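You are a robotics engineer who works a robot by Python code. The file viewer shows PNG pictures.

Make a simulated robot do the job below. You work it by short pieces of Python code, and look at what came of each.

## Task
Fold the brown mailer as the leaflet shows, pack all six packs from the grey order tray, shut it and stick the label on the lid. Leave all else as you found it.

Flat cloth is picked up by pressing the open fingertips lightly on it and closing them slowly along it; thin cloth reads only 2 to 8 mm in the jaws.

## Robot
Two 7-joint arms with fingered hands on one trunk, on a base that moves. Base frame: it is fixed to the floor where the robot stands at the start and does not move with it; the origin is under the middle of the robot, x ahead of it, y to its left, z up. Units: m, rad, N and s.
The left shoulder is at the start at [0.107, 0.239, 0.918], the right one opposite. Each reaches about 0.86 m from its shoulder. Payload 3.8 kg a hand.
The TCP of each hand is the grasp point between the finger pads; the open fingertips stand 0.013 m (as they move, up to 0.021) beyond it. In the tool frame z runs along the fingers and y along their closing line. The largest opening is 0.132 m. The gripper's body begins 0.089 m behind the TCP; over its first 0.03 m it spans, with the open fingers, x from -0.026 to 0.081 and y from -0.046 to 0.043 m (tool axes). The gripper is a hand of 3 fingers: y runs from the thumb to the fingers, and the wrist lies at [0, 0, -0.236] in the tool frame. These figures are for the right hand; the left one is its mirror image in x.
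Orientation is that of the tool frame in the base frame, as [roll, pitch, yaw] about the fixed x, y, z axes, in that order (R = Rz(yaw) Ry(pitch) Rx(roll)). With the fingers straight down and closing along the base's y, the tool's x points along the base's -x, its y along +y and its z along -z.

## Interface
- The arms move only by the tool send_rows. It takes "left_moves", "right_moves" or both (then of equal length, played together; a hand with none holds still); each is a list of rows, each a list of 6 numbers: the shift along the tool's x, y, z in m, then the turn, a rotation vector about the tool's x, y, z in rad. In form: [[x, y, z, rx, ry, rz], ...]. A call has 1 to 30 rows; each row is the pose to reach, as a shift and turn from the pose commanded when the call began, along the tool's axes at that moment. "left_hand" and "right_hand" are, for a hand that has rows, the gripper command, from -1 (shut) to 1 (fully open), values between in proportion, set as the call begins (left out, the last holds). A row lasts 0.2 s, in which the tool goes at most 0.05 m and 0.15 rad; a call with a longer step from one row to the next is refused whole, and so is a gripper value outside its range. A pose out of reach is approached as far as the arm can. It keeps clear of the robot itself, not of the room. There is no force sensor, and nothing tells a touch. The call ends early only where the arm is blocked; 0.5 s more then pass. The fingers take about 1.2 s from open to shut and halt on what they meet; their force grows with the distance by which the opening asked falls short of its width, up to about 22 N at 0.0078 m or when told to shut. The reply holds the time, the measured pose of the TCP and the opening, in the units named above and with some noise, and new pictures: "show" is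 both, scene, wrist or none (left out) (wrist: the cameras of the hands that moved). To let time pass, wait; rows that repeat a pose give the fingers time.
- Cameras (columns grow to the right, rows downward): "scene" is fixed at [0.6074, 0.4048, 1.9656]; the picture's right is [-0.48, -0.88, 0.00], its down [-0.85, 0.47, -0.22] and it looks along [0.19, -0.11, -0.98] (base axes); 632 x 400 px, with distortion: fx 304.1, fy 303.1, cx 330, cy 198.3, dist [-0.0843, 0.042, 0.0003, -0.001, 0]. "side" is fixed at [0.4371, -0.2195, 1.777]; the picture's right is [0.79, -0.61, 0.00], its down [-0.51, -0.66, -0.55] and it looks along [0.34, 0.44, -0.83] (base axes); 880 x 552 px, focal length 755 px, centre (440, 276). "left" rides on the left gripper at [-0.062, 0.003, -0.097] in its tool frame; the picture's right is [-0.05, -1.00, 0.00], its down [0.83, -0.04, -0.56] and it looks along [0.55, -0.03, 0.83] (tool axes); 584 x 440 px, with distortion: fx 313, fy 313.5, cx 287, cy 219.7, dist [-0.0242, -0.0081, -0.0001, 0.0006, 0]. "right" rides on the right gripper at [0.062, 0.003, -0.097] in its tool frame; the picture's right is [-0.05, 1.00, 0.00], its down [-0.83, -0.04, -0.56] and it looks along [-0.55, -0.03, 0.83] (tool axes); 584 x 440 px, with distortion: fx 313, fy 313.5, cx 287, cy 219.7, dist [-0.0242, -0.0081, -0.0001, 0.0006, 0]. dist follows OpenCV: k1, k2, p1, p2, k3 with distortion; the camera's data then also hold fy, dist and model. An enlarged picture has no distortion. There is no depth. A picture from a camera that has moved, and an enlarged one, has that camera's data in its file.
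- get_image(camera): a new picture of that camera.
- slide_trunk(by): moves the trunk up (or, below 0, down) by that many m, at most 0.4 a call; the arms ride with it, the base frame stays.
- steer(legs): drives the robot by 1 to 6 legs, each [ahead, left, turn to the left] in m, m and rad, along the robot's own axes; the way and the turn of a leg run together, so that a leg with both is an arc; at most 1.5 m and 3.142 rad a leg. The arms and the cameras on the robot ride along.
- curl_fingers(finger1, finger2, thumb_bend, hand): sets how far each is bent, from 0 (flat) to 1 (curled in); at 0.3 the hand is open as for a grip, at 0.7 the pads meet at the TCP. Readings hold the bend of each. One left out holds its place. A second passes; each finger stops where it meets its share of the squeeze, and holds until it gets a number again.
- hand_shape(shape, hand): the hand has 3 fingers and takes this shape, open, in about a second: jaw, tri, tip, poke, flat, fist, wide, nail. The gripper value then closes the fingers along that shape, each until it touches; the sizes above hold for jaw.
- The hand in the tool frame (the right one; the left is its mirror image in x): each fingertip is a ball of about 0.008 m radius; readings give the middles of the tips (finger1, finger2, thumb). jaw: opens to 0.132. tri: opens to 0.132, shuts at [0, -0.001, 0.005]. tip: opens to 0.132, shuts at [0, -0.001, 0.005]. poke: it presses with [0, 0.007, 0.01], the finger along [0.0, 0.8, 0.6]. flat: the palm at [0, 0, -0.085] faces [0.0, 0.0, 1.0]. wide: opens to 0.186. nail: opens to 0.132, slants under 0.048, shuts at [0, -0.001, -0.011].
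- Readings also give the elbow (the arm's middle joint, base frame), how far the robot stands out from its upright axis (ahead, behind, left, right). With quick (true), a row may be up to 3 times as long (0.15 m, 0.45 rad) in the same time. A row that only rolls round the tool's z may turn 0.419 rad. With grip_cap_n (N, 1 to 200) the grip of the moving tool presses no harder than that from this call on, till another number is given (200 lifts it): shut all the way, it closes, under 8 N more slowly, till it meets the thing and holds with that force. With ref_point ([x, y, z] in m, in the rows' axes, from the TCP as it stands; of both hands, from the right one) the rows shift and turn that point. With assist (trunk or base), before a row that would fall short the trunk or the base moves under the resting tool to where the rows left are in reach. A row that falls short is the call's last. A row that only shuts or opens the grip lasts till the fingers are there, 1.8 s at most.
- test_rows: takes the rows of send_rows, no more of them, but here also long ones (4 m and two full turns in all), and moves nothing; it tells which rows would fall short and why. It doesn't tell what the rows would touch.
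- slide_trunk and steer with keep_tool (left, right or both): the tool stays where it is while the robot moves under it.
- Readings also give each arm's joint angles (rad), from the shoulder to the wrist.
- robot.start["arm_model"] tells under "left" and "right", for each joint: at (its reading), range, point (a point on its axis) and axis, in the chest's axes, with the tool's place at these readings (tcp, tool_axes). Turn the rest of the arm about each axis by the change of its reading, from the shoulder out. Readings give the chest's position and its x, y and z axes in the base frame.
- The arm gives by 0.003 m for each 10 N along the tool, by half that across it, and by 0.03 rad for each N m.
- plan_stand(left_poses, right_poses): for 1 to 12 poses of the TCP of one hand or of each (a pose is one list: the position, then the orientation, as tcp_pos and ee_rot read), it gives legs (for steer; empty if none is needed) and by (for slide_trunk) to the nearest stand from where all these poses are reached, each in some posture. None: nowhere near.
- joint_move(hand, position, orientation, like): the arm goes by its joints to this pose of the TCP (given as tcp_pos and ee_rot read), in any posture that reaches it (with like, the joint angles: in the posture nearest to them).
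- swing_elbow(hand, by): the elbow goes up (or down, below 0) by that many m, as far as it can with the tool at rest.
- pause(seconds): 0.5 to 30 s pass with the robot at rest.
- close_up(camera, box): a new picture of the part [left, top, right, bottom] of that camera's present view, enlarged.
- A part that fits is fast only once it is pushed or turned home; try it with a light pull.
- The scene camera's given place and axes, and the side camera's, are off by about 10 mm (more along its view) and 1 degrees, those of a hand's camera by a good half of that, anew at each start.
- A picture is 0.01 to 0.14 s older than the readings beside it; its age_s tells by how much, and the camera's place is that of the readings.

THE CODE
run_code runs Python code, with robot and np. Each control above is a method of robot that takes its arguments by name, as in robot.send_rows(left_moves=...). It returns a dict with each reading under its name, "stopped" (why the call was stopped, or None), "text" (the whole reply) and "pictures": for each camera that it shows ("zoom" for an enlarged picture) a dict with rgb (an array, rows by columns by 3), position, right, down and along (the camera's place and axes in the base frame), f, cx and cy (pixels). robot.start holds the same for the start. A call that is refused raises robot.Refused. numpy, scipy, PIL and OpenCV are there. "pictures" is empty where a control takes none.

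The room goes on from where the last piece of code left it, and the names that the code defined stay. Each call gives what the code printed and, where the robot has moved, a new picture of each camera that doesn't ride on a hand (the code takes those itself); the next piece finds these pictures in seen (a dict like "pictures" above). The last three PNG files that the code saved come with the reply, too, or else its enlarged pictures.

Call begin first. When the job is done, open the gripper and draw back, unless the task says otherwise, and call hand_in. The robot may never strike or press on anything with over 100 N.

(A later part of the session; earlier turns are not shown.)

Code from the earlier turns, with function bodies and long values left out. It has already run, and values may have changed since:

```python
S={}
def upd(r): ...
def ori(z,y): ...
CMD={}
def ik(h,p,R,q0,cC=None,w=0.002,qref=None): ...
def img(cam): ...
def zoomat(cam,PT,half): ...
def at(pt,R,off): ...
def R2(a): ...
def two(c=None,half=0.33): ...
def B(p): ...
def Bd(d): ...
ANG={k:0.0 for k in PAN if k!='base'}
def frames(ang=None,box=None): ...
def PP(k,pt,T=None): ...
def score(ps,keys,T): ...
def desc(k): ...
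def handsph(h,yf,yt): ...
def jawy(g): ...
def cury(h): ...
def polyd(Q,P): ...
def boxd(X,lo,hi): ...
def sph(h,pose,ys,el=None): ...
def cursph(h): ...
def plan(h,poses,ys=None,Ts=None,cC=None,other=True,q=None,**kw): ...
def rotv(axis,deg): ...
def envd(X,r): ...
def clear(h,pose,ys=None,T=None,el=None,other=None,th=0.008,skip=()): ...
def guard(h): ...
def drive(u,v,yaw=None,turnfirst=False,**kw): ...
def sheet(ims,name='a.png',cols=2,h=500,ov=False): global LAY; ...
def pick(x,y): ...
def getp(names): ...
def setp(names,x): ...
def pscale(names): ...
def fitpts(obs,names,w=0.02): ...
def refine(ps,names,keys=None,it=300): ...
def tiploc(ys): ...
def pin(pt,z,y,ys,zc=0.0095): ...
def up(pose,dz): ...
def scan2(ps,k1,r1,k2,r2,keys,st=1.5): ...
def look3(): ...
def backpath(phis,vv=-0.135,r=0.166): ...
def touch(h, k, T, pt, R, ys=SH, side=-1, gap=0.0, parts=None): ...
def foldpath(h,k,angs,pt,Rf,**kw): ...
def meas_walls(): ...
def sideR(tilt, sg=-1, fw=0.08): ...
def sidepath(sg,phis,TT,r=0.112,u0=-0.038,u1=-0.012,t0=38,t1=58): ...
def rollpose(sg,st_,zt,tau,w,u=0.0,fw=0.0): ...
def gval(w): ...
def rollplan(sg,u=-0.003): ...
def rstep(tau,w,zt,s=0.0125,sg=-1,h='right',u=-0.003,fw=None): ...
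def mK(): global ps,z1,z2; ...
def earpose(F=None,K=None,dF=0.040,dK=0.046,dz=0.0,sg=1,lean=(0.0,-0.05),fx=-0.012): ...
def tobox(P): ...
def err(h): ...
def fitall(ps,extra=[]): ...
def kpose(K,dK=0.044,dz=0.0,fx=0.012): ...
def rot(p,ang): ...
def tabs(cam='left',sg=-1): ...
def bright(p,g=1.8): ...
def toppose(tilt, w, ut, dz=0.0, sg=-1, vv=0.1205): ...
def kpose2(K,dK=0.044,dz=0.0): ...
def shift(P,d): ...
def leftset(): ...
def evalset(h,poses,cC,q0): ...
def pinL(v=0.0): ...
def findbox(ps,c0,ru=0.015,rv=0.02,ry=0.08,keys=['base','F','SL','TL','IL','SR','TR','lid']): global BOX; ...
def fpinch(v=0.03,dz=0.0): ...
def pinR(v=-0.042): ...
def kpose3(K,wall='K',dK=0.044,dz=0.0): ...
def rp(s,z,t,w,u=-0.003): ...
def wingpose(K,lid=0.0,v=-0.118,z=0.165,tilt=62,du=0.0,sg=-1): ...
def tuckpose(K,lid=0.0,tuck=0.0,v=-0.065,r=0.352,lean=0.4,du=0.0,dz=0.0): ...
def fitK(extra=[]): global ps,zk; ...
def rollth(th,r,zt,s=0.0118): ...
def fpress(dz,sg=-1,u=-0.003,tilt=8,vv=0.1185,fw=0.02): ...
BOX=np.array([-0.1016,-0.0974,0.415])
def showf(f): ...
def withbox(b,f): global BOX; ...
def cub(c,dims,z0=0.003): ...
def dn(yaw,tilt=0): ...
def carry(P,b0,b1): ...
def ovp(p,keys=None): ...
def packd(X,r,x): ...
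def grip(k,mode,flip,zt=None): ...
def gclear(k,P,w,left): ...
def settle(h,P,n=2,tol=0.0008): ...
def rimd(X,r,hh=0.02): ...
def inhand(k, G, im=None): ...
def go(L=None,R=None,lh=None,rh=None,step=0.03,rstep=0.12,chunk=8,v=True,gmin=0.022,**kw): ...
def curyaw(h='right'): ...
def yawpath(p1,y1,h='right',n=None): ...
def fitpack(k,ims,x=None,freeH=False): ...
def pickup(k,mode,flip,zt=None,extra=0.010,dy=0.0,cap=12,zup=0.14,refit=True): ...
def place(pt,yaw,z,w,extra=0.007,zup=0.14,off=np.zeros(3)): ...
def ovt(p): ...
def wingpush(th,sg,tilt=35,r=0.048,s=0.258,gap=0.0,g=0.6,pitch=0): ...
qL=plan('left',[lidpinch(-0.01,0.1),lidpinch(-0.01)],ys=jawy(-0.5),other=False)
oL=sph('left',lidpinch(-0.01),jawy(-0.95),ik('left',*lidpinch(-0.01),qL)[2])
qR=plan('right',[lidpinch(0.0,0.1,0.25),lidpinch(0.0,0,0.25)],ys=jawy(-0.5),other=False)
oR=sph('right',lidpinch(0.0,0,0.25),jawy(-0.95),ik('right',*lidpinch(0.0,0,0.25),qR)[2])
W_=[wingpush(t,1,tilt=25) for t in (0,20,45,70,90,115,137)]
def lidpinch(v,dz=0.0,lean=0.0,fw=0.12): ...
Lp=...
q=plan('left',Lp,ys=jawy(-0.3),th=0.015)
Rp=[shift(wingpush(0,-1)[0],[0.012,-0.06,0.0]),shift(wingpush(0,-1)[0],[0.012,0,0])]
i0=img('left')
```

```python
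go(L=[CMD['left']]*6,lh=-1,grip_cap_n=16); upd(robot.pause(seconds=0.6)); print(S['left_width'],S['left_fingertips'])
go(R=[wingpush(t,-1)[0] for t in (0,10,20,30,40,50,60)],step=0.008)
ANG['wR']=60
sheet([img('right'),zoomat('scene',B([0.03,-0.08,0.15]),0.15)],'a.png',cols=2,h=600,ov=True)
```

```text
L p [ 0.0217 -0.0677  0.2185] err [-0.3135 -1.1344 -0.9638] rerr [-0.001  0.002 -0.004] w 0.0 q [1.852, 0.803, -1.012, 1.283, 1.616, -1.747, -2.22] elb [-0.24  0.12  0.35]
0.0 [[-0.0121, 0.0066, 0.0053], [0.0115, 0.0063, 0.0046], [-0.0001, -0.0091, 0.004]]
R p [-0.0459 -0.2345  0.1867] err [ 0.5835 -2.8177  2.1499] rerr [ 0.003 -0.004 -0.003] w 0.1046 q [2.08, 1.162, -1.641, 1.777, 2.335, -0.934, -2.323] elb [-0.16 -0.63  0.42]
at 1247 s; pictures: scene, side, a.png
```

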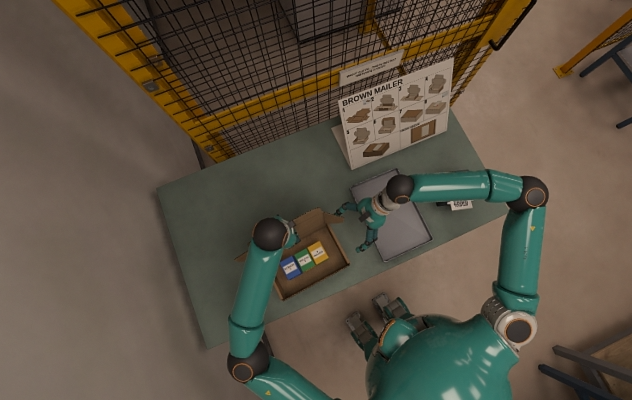

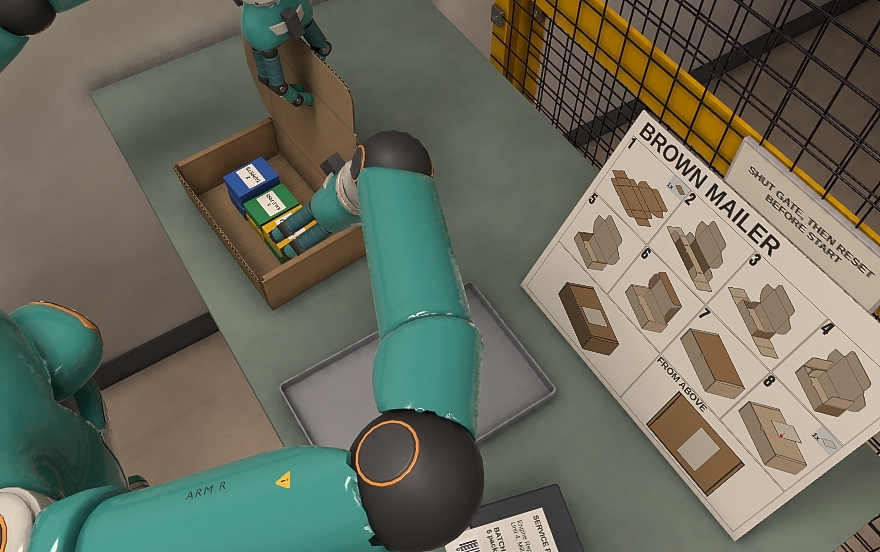

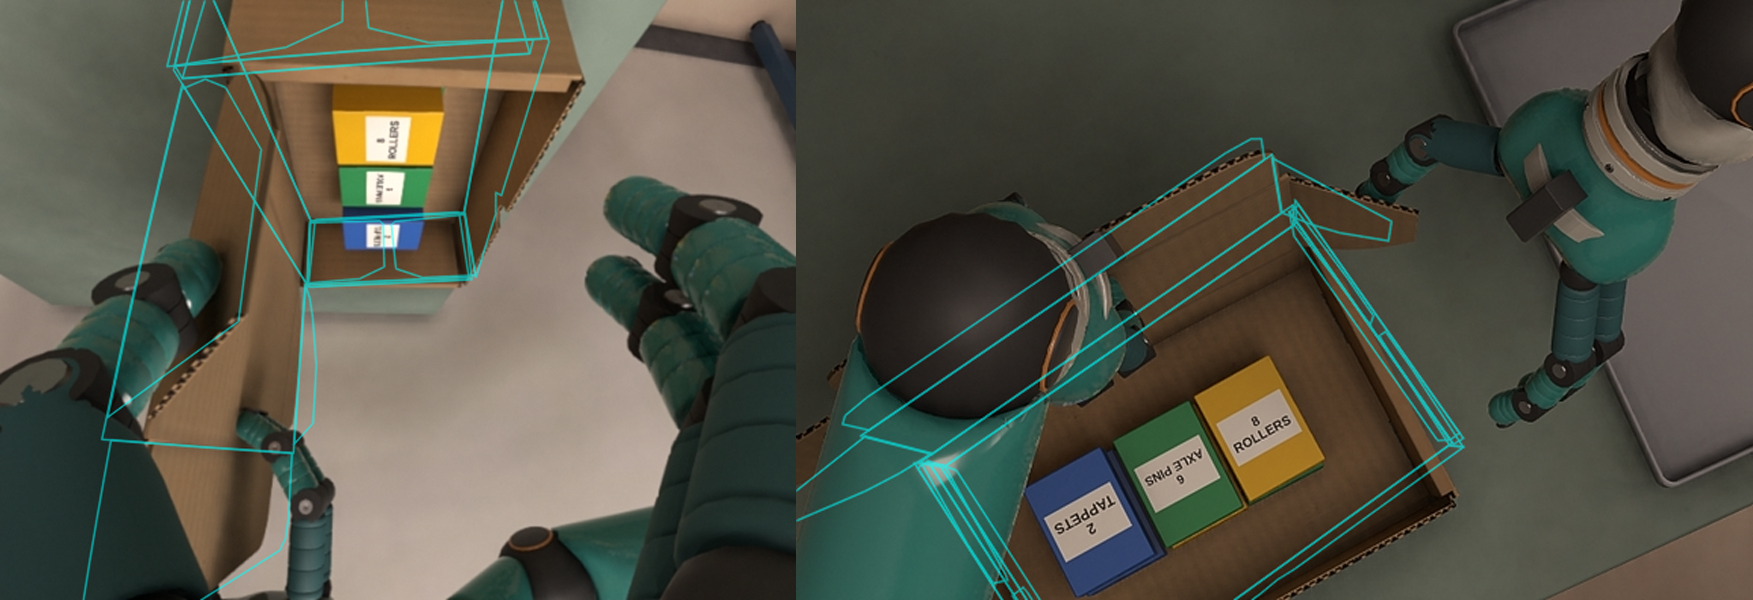

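```python
ps=two(half=0.25)+[img('right'),img('left')]
BOX[:]=[-0.075,-0.072,0.1]; ANG['wR']=42; ANG['lid']=-4
sheet(ps,'a.png',cols=2,h=600,ov=True)
```

```text
at 1247 s; pictures: a.png
```

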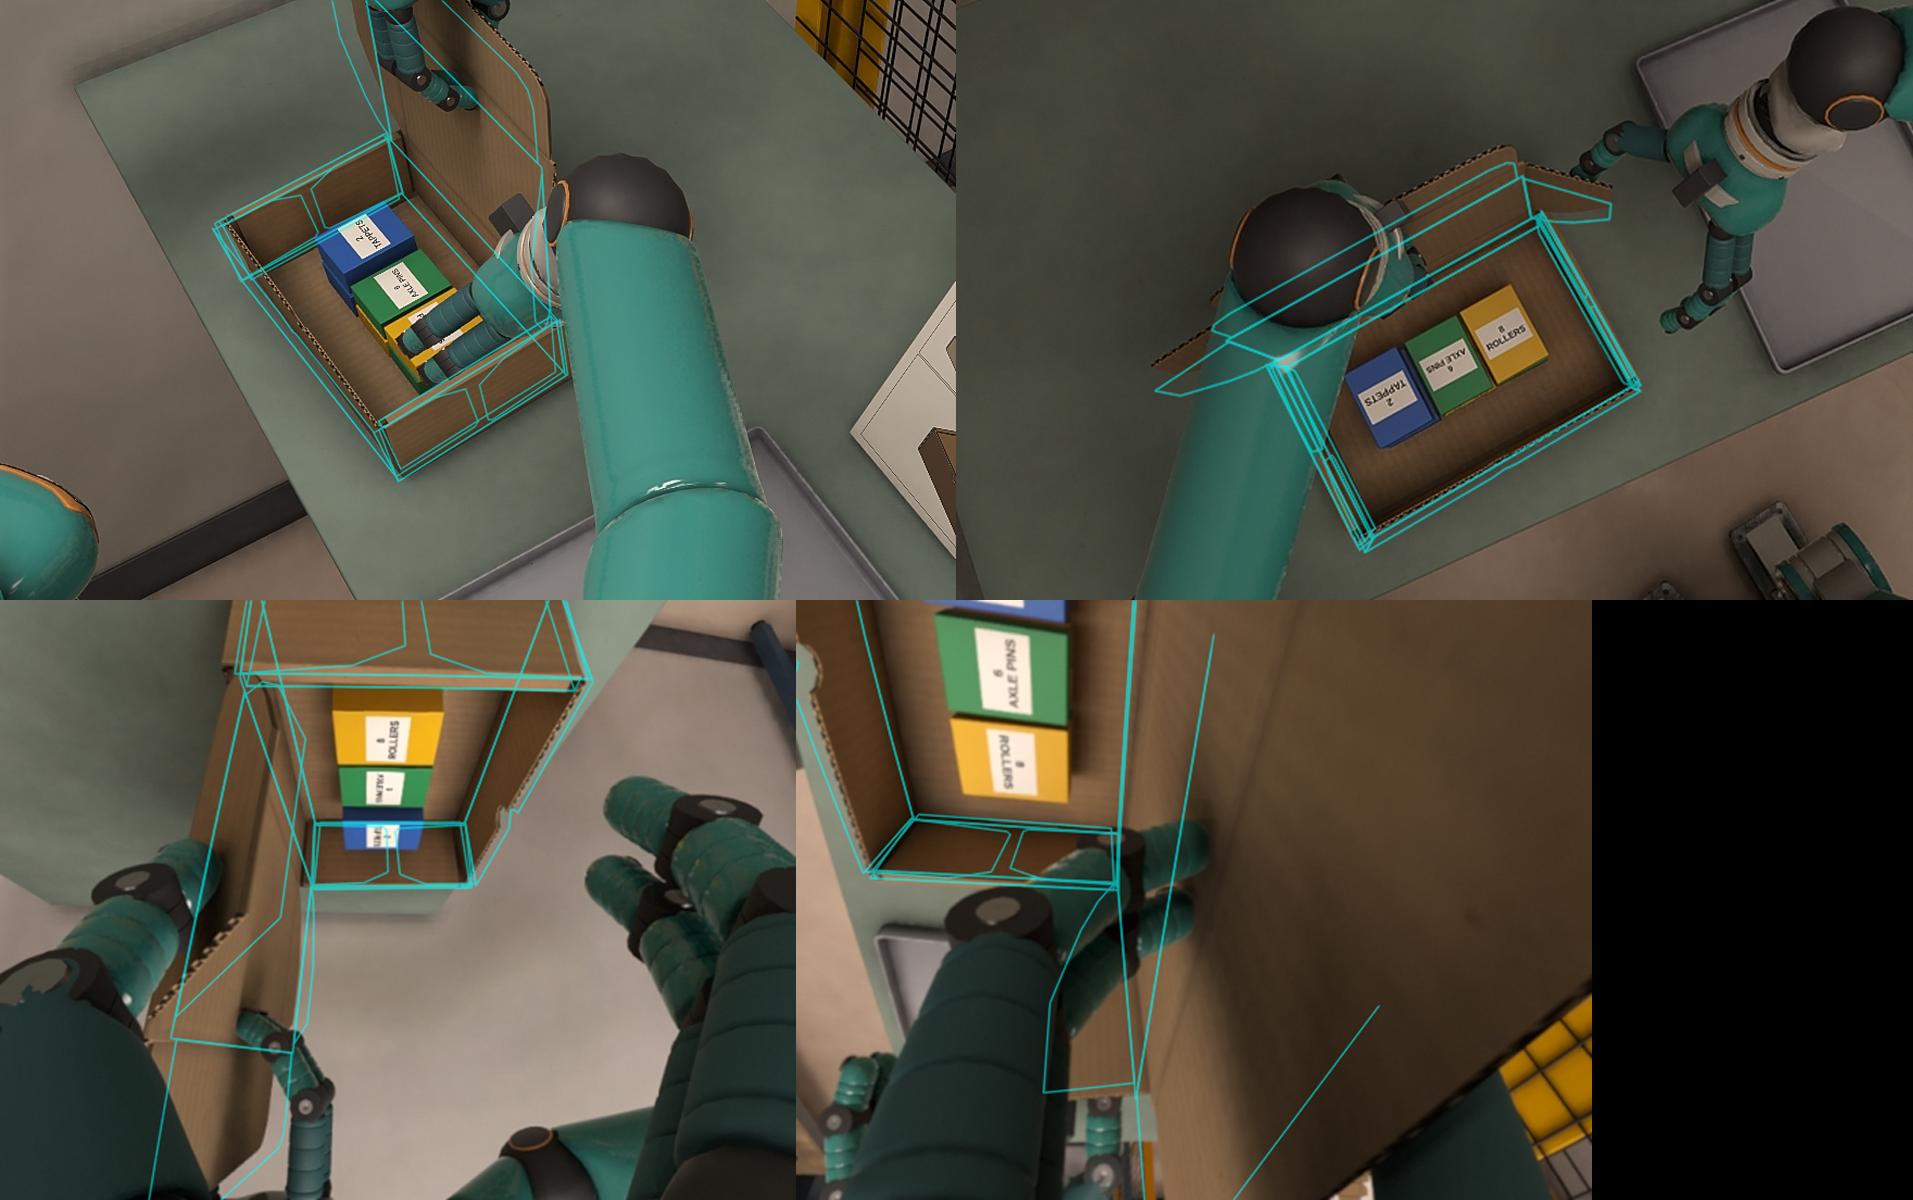

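```python
fitpts([('F',[-0.151,0.122],(232,218),(1368,540)),('F',[-0.151,-0.122],(380,424),(1636,381),(583,681)),('wR',[0.275,-0.1775],(1612,187),(243,916)),('wR',[0.297,-0.114],(1524,164),(147,1025)),('wL',[0.275,0.1775],(1153,365))],['u','v','yaw','lid','wR'])
KEYS=['base','F','lid','tuck','wL','wR','SL','TL','SR','TR']
refine(ps,['u','v','yaw','F','K','lid','wR','tuck'],keys=KEYS,it=500)
sheet(ps,'a.png',cols=2,h=600,ov=True)
```

```text
{'u': -0.0653, 'v': -0.0748, 'yaw': 0.0762, 'lid': -4.6162, 'wR': 39.9857} res [5.  7.3 2.9 1.6 1.7 1.3 1.7 0.1 3.6 1.3]
{'u': -0.0651, 'v': -0.073, 'yaw': 0.074, 'F': 86.6402, 'K': 90.4374, 'lid': -4.242, 'wR': 40.4655, 'tuck': -0.3647} 167.0
at 1247 s; pictures: a.png
```

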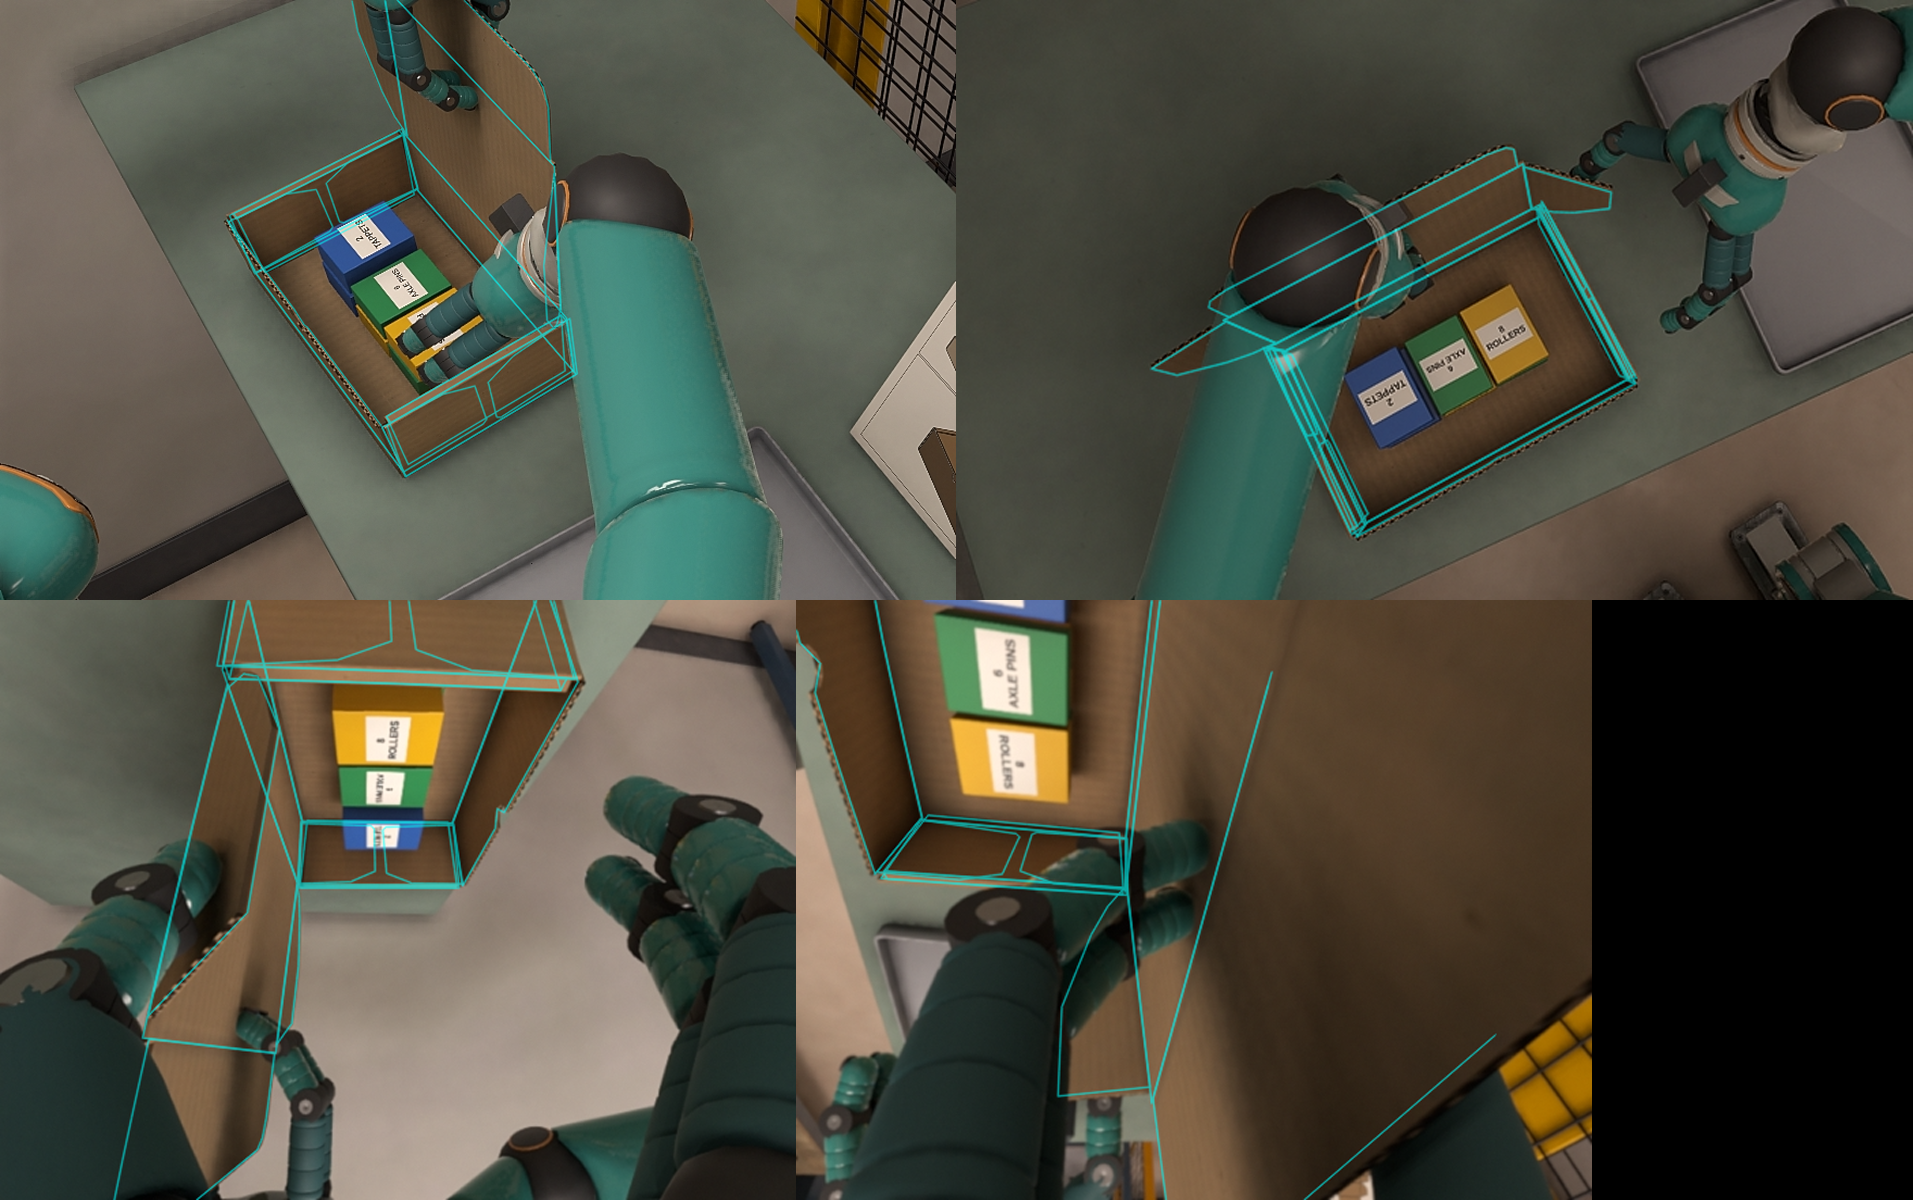

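```python
def track(names,cams=('right','left'),scans=(),it=400):
    ps=two(half=0.25)+[img(c) for c in cams]
    for rep in range(2):
        # coarse search over yaw about the lid's centre, and shift
        x0=BOX.copy(); best=(-1,None); piv=B([0.0785,0,0])[:2]
        for dy in np.arange(-0.09,0.091,0.015):
            for du,dv in ((0,0),(0.005,0),(-0.005,0),(0,0.005),(0,-0.005)):
                b=x0.copy(); b[2]+=dy; b[:2]=piv+R2(dy)@(x0[:2]-piv)+[du,dv]
                s=score(ps,['base','F','SL','TL','SR','TR'],frames(box=b))
                if s>best[0]: best=(s,b)
        BOX[:]=best[1]
        refine(ps,['u','v','yaw','F'],keys=['base','F','SL','TL','SR','TR'],it=150)
        break
    for k,w_ in scans:
        ks={'lid':['lid','tuck','wL','wR']}.get(k,[k]); a0=ANG[k]
        sc=[(score(ps,ks,frames({**ANG,k:a})),a) for a in np.arange(a0-w_,a0+w_+.1,1.0)]; ANG[k]=float(max(sc)[1])
    refine(ps,names,keys=KEYS,it=it); return ps
NM=['u','v','yaw','F','lid','wR']
go(R=[wingpush(t,-1)[0] for t in (50,60,70)],step=0.006); ANG['wR']=66
ps=track(NM,scans=(('lid',4),('wR',20)))
sheet(ps[1:3],'a.png',cols=2,h=600,ov=True)
```

```text
R p [-0.0717 -0.2171  0.1879] err [ 1.4394 -1.4015  1.5829] rerr [ 0.001 -0.006 -0.001] w 0.105 q [2.157, 1.169, -1.688, 1.923, 2.225, -0.805, -2.049] elb [-0.17 -0.63  0.43]
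{'u': -0.065, 'v': -0.073, 'yaw': 0.0697, 'F': 86.5355} 115.0
{'u': -0.0653, 'v': -0.0729, 'yaw': 0.0704, 'F': 86.7088, 'lid': -4.0984, 'wR': 70.2725} 152.6
at 1249 s; pictures: scene, side, a.png
```

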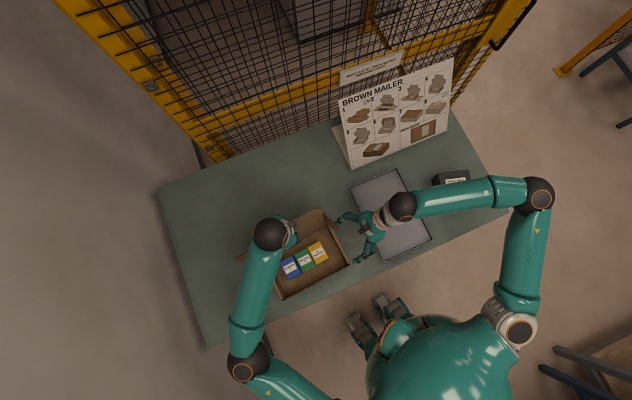

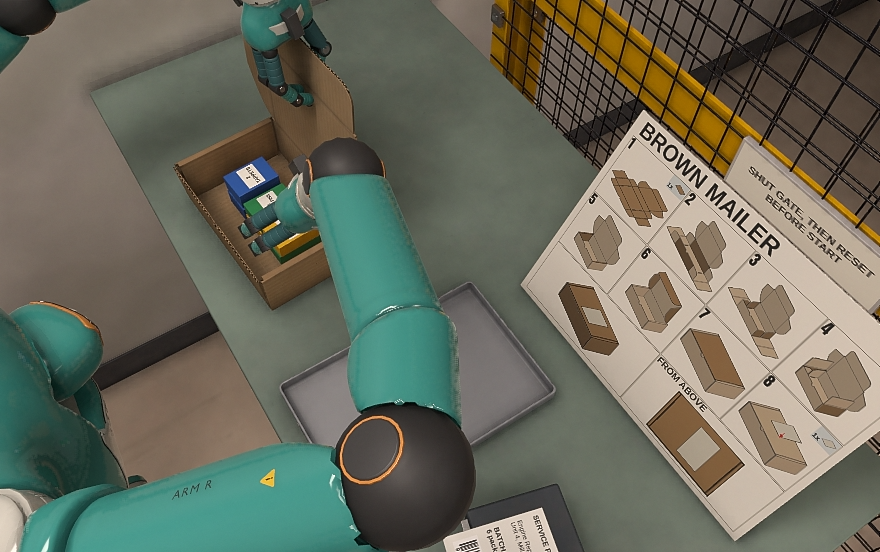

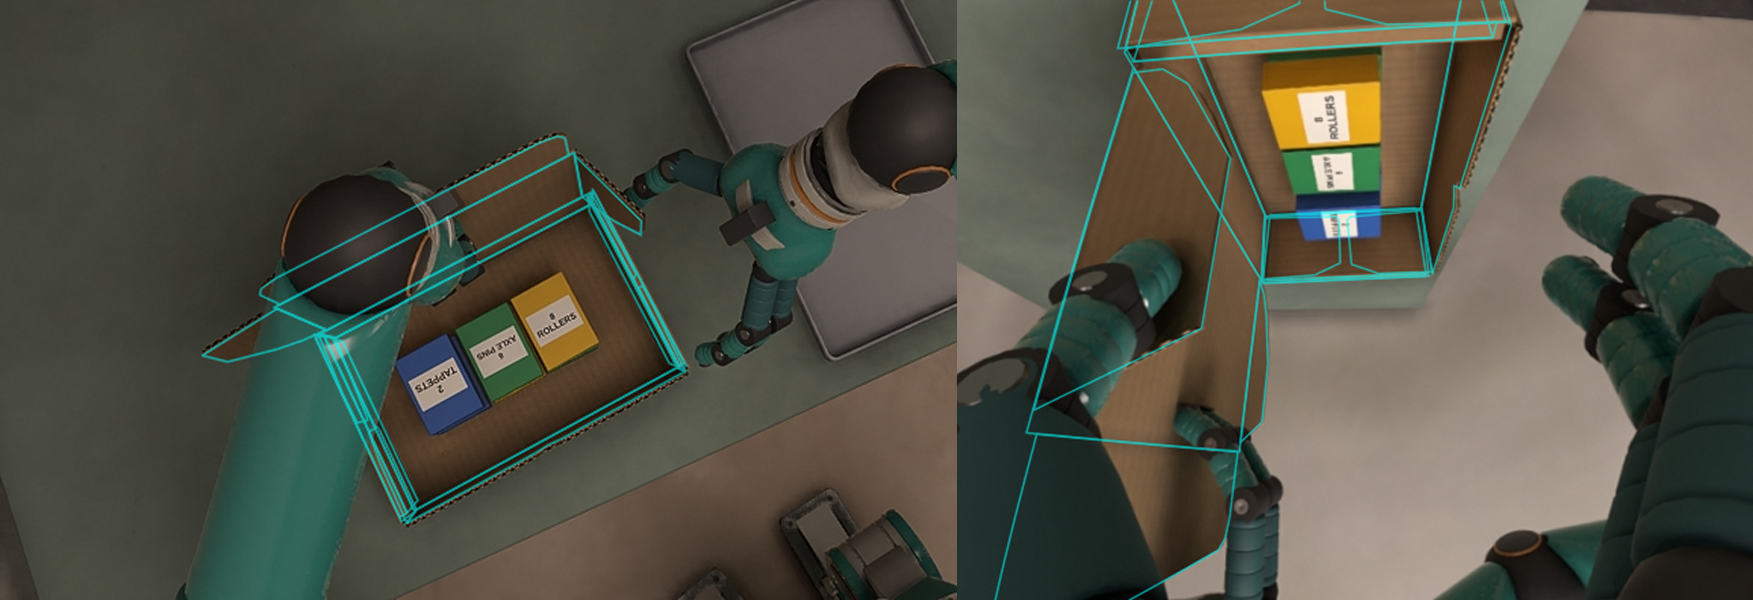

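```python
W_=[wingpush(t,-1) for t in (100,130,140)]
plan('right',[w[0] for w in W_],ys=jawy(0.6),Ts=[w[1] for w in W_],th=0.02)
go(R=[wingpush(t,-1)[0] for t in (80,90,100)],step=0.006); ANG['wR']=100
ps=track(NM,scans=(('lid',3),('wR',15)))
go(R=[wingpush(t,-1)[0] for t in (110,120,131)],step=0.006); ANG['wR']=130
ps1=track(NM,scans=(('lid',3),('wR',15)))
go(R=[wingpush(t,-1)[0] for t in (120,110,100,90,80,70)],step=0.006); ANG['wR']=88; upd(robot.pause(seconds=1))
ps=track(NM,scans=(('lid',3),('wR',18)))
sheet(ps1[1:3]+ps[1:3],'a.png',cols=2,h=520,ov=True)
```

```text
0 [-0.083 -0.192  0.187] q [ 2.2  1.1 -1.7  1.9  2.2 -0.8 -2. ]  el [-0.16 -0.61  0.44] {'ttip>wR': 0, 'tM>wR': 16, 'tD>wR': 6}
1 [-0.079 -0.167  0.186] q [ 2.2  1.  -1.7  1.9  2.2 -0.8 -2. ]  el [-0.15 -0.58  0.44] {'ttip>wR': 0, 'tM>wR': 14, 'tD>wR': 5}
2 [-0.074 -0.159  0.186] q [ 2.2  1.  -1.7  1.8  2.2 -0.8 -2. ]  el [-0.15 -0.58  0.43] {'ttip>wR': 0, 'tM>wR': 13, 'tD>wR': 5}
R p [-0.083  -0.1927  0.1871] err [-0.1456 -0.9722  0.4191] rerr [ 0.002 -0.006 -0.002] w 0.1048 q [2.166, 1.1, -1.698, 1.92, 2.197, -0.763, -1.974] elb [-0.16 -0.6   0.44]
{'u': -0.065, 'v': -0.0732, 'yaw': 0.0712, 'F': 86.33} 107.6
{'u': -0.0664, 'v': -0.0732, 'yaw': 0.0694, 'F': 87.6324, 'lid': -4.6408, 'wR': 102.7311} 148.8
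R p [-0.079  -0.1677  0.1866] err [-0.6923 -1.4252 -0.0001] rerr [ 0.001 -0.005  0.001] w 0.1051 q [2.222, 1.025, -1.735, 1.864, 2.234, -0.738, -1.974] elb [-0.16 -0.58  0.44]
{'u': -0.0633, 'v': -0.0733, 'yaw': 0.0894, 'F': 88.9945} 110.2
{'u': -0.0633, 'v': -0.0733, 'yaw': 0.0888, 'F': 88.9682, 'lid': -4.4199, 'wR': 129.6954} 141.1
R p [-0.0679 -0.2181  0.1864] err [ 0.9402 -2.09   -0.0243] rerr [ 0.001 -0.005  0.004] w 0.1062 q [2.152, 1.164, -1.684, 1.901, 2.25, -0.822, -2.093] elb [-0.17 -0.63  0.43]
{'u': -0.0636, 'v': -0.0732, 'yaw': 0.0893, 'F': 89.2148} 123.1
{'u': -0.0634, 'v': -0.073, 'yaw': 0.0903, 'F': 89.0789, 'lid': -3.272, 'wR': 89.6875} 160.4
at 1257 s; pictures: scene, side, a.png
```

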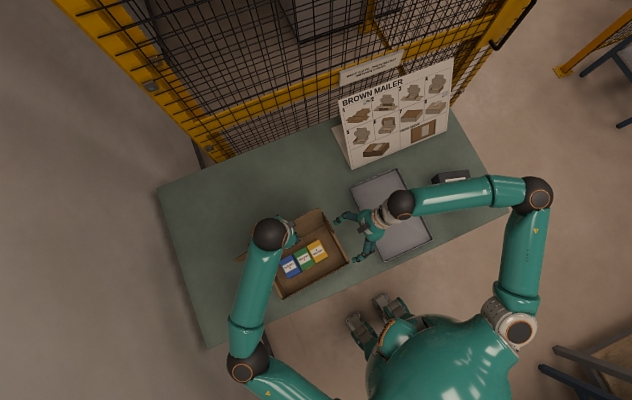

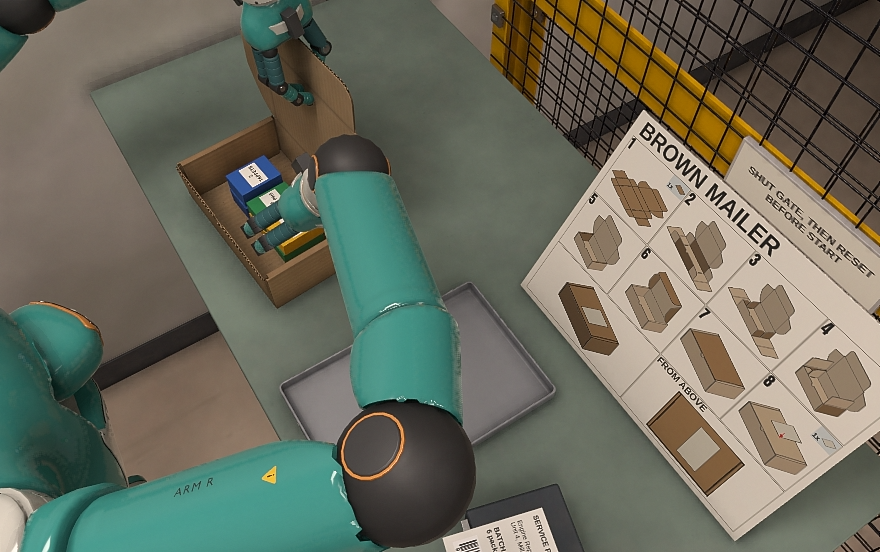

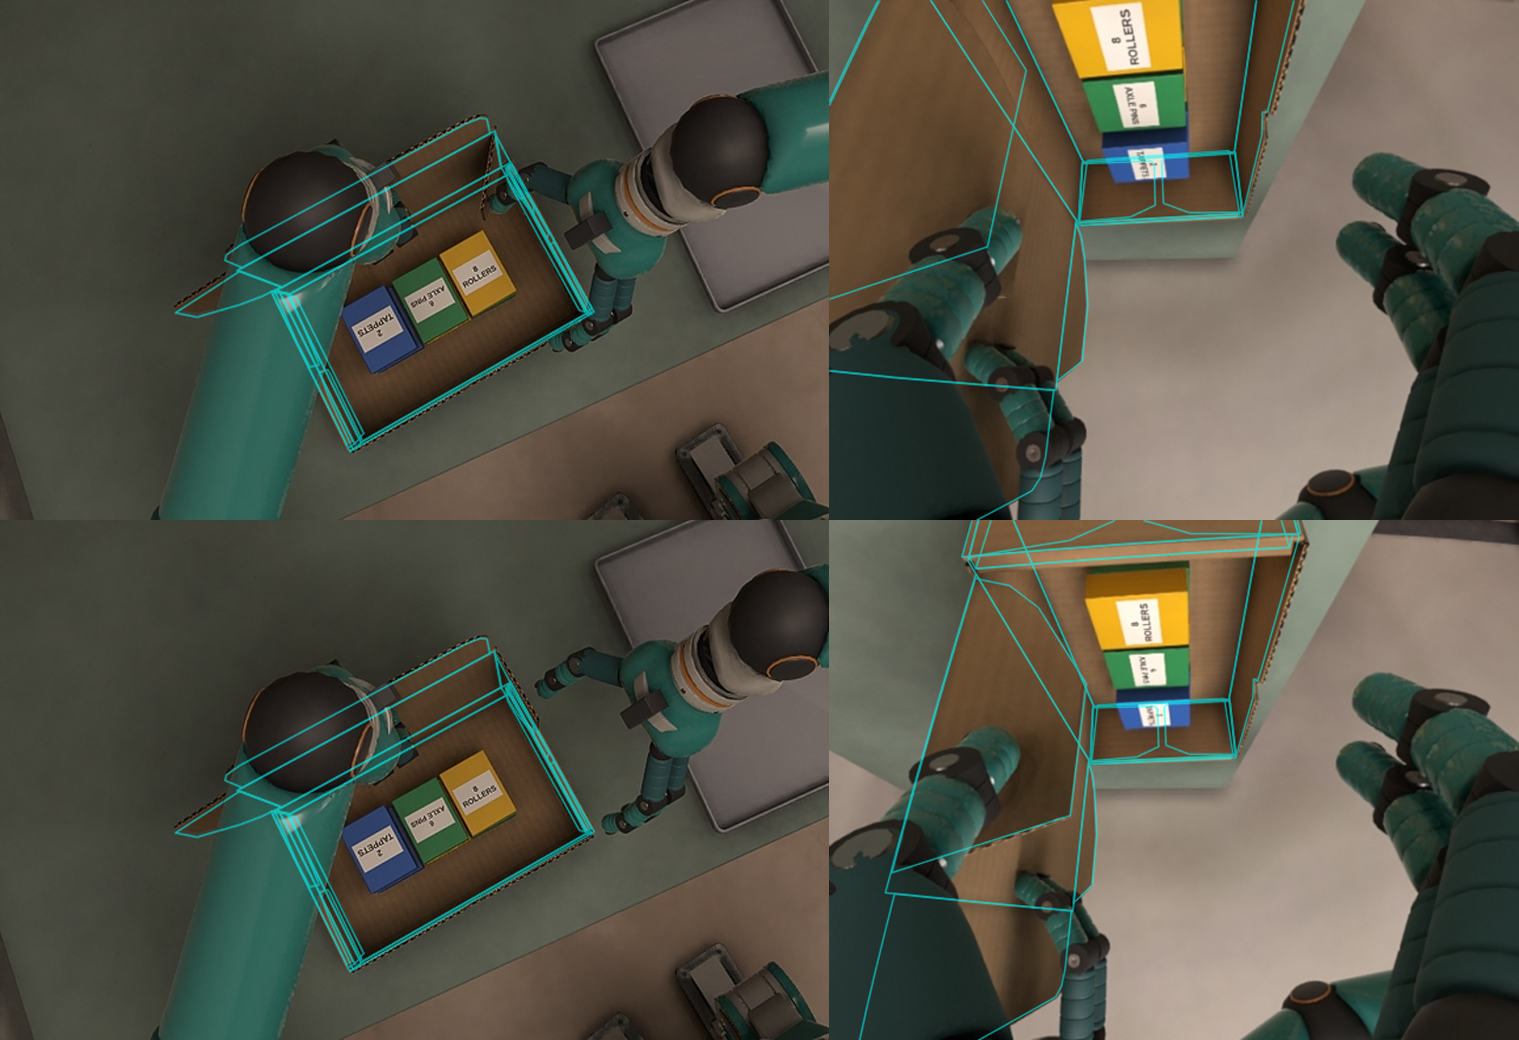

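```python
a0=img('right'); upd(robot.pause(seconds=15)); a1=img('right')
ps=track(NM,scans=(('lid',3),('wR',12)))
d=np.clip(128+3*(a1['rgb'].astype(int)-a0['rgb']),0,255).astype(np.uint8)
sheet([zoomat('scene',B([0.05,-0.11,0.15]),0.07),d],'a.png',cols=2,h=520,ov=False)
```

```text
{'u': -0.0635, 'v': -0.0733, 'yaw': 0.0884, 'F': 89.2141} 121.5
{'u': -0.0633, 'v': -0.0731, 'yaw': 0.09, 'F': 89.0647, 'lid': -3.2287, 'wR': 88.6011} 159.5
at 1272 s; pictures: scene, side, a.png
```

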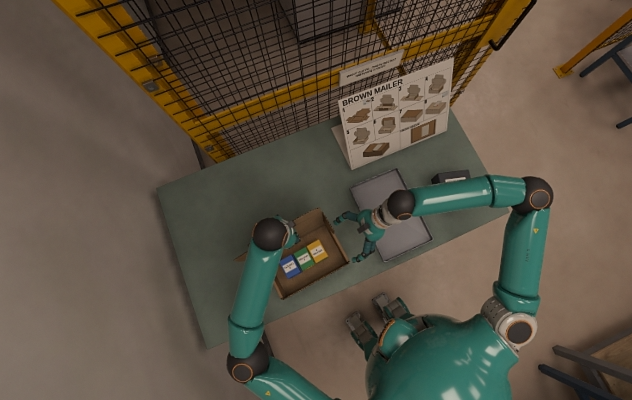

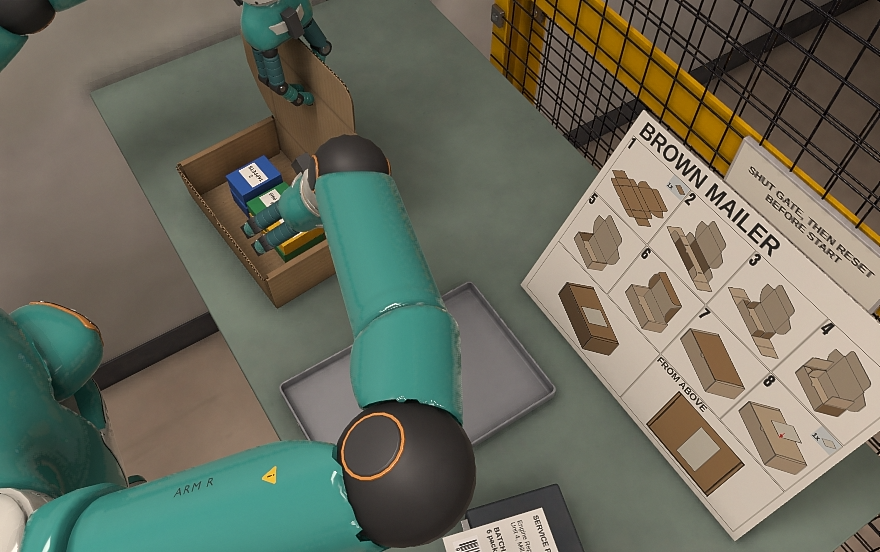

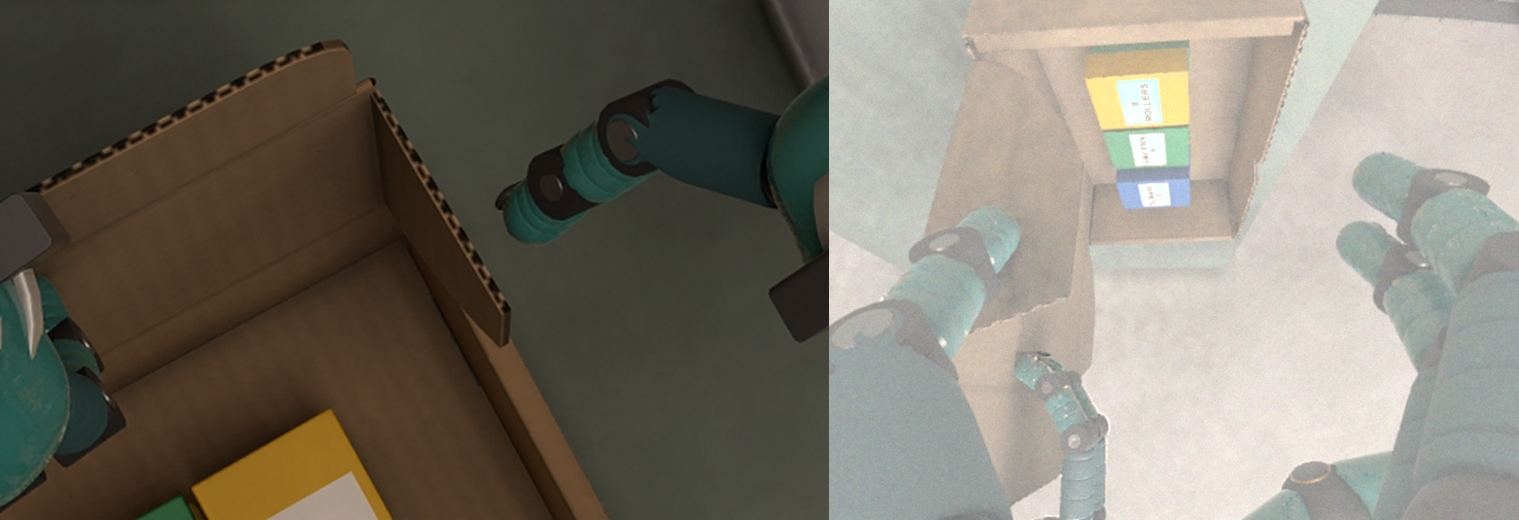

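```python
go(R=[wingpush(t,-1)[0] for t in (85,100,110,120,130,140)],step=0.006); ANG['wR']=139
ps1=track(NM,scans=(('lid',3),('wR',10)))
go(R=[wingpush(t,-1)[0] for t in (125,110,100,90,80,70)],step=0.006); ANG['wR']=97; upd(robot.pause(seconds=1))
ps=track(NM,scans=(('lid',3),('wR',12)))
go(R=shift(CMD['right'],[-0.02,-0.05,0.02]),v=False)
go(L=[CMD['left']]*4,lh=-0.3); upd(robot.pause(seconds=0.6))
ps=track(['u','v','yaw','F','K','lid','wR','tuck'],scans=(('lid',6),('wR',6)))
sheet(ps,'a.png',cols=2,h=520,ov=True)
```

```text
R p [-0.0741 -0.1591  0.1867] err [-1.7808  0.7728  1.1949] rerr [-0.001 -0.004  0.002] w 0.1052 q [2.164, 0.995, -1.677, 1.815, 2.217, -0.78, -1.993] elb [-0.15 -0.58  0.43]
{'u': -0.0632, 'v': -0.0737, 'yaw': 0.0889, 'F': 88.957} 107.0
{'u': -0.0631, 'v': -0.0737, 'yaw': 0.0886, 'F': 88.9474, 'lid': -4.1672, 'wR': 140.9211} 134.7
R p [-0.0698 -0.2175  0.1858] err [-0.5611 -1.0133 -0.4717] rerr [ 0.    -0.004  0.008] w 0.1057 q [2.138, 1.157, -1.688, 1.901, 2.244, -0.812, -2.094] elb [-0.17 -0.62  0.43]
{'u': -0.0633, 'v': -0.0736, 'yaw': 0.0879, 'F': 89.086} 126.1
{'u': -0.0632, 'v': -0.0737, 'yaw': 0.0878, 'F': 89.002, 'lid': -3.1508, 'wR': 97.185} 162.7
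L p [ 0.0218 -0.0673  0.219 ] err [-0.149  -0.7185 -0.4638] rerr [ 0.001 -0.001 -0.001] w 0.0454 q [1.852, 0.805, -1.028, 1.279, 1.623, -1.735, -2.218] elb [-0.24  0.12  0.35]
{'u': -0.062, 'v': -0.0749, 'yaw': 0.087, 'F': 89.2524} 123.9
{'u': -0.062, 'v': -0.0749, 'yaw': 0.0859, 'F': 89.2603, 'K': 88.6342, 'lid': -0.5648, 'wR': 97.7854, 'tuck': -0.7423} 167.3
at 1283 s; pictures: scene, side, a.png
```

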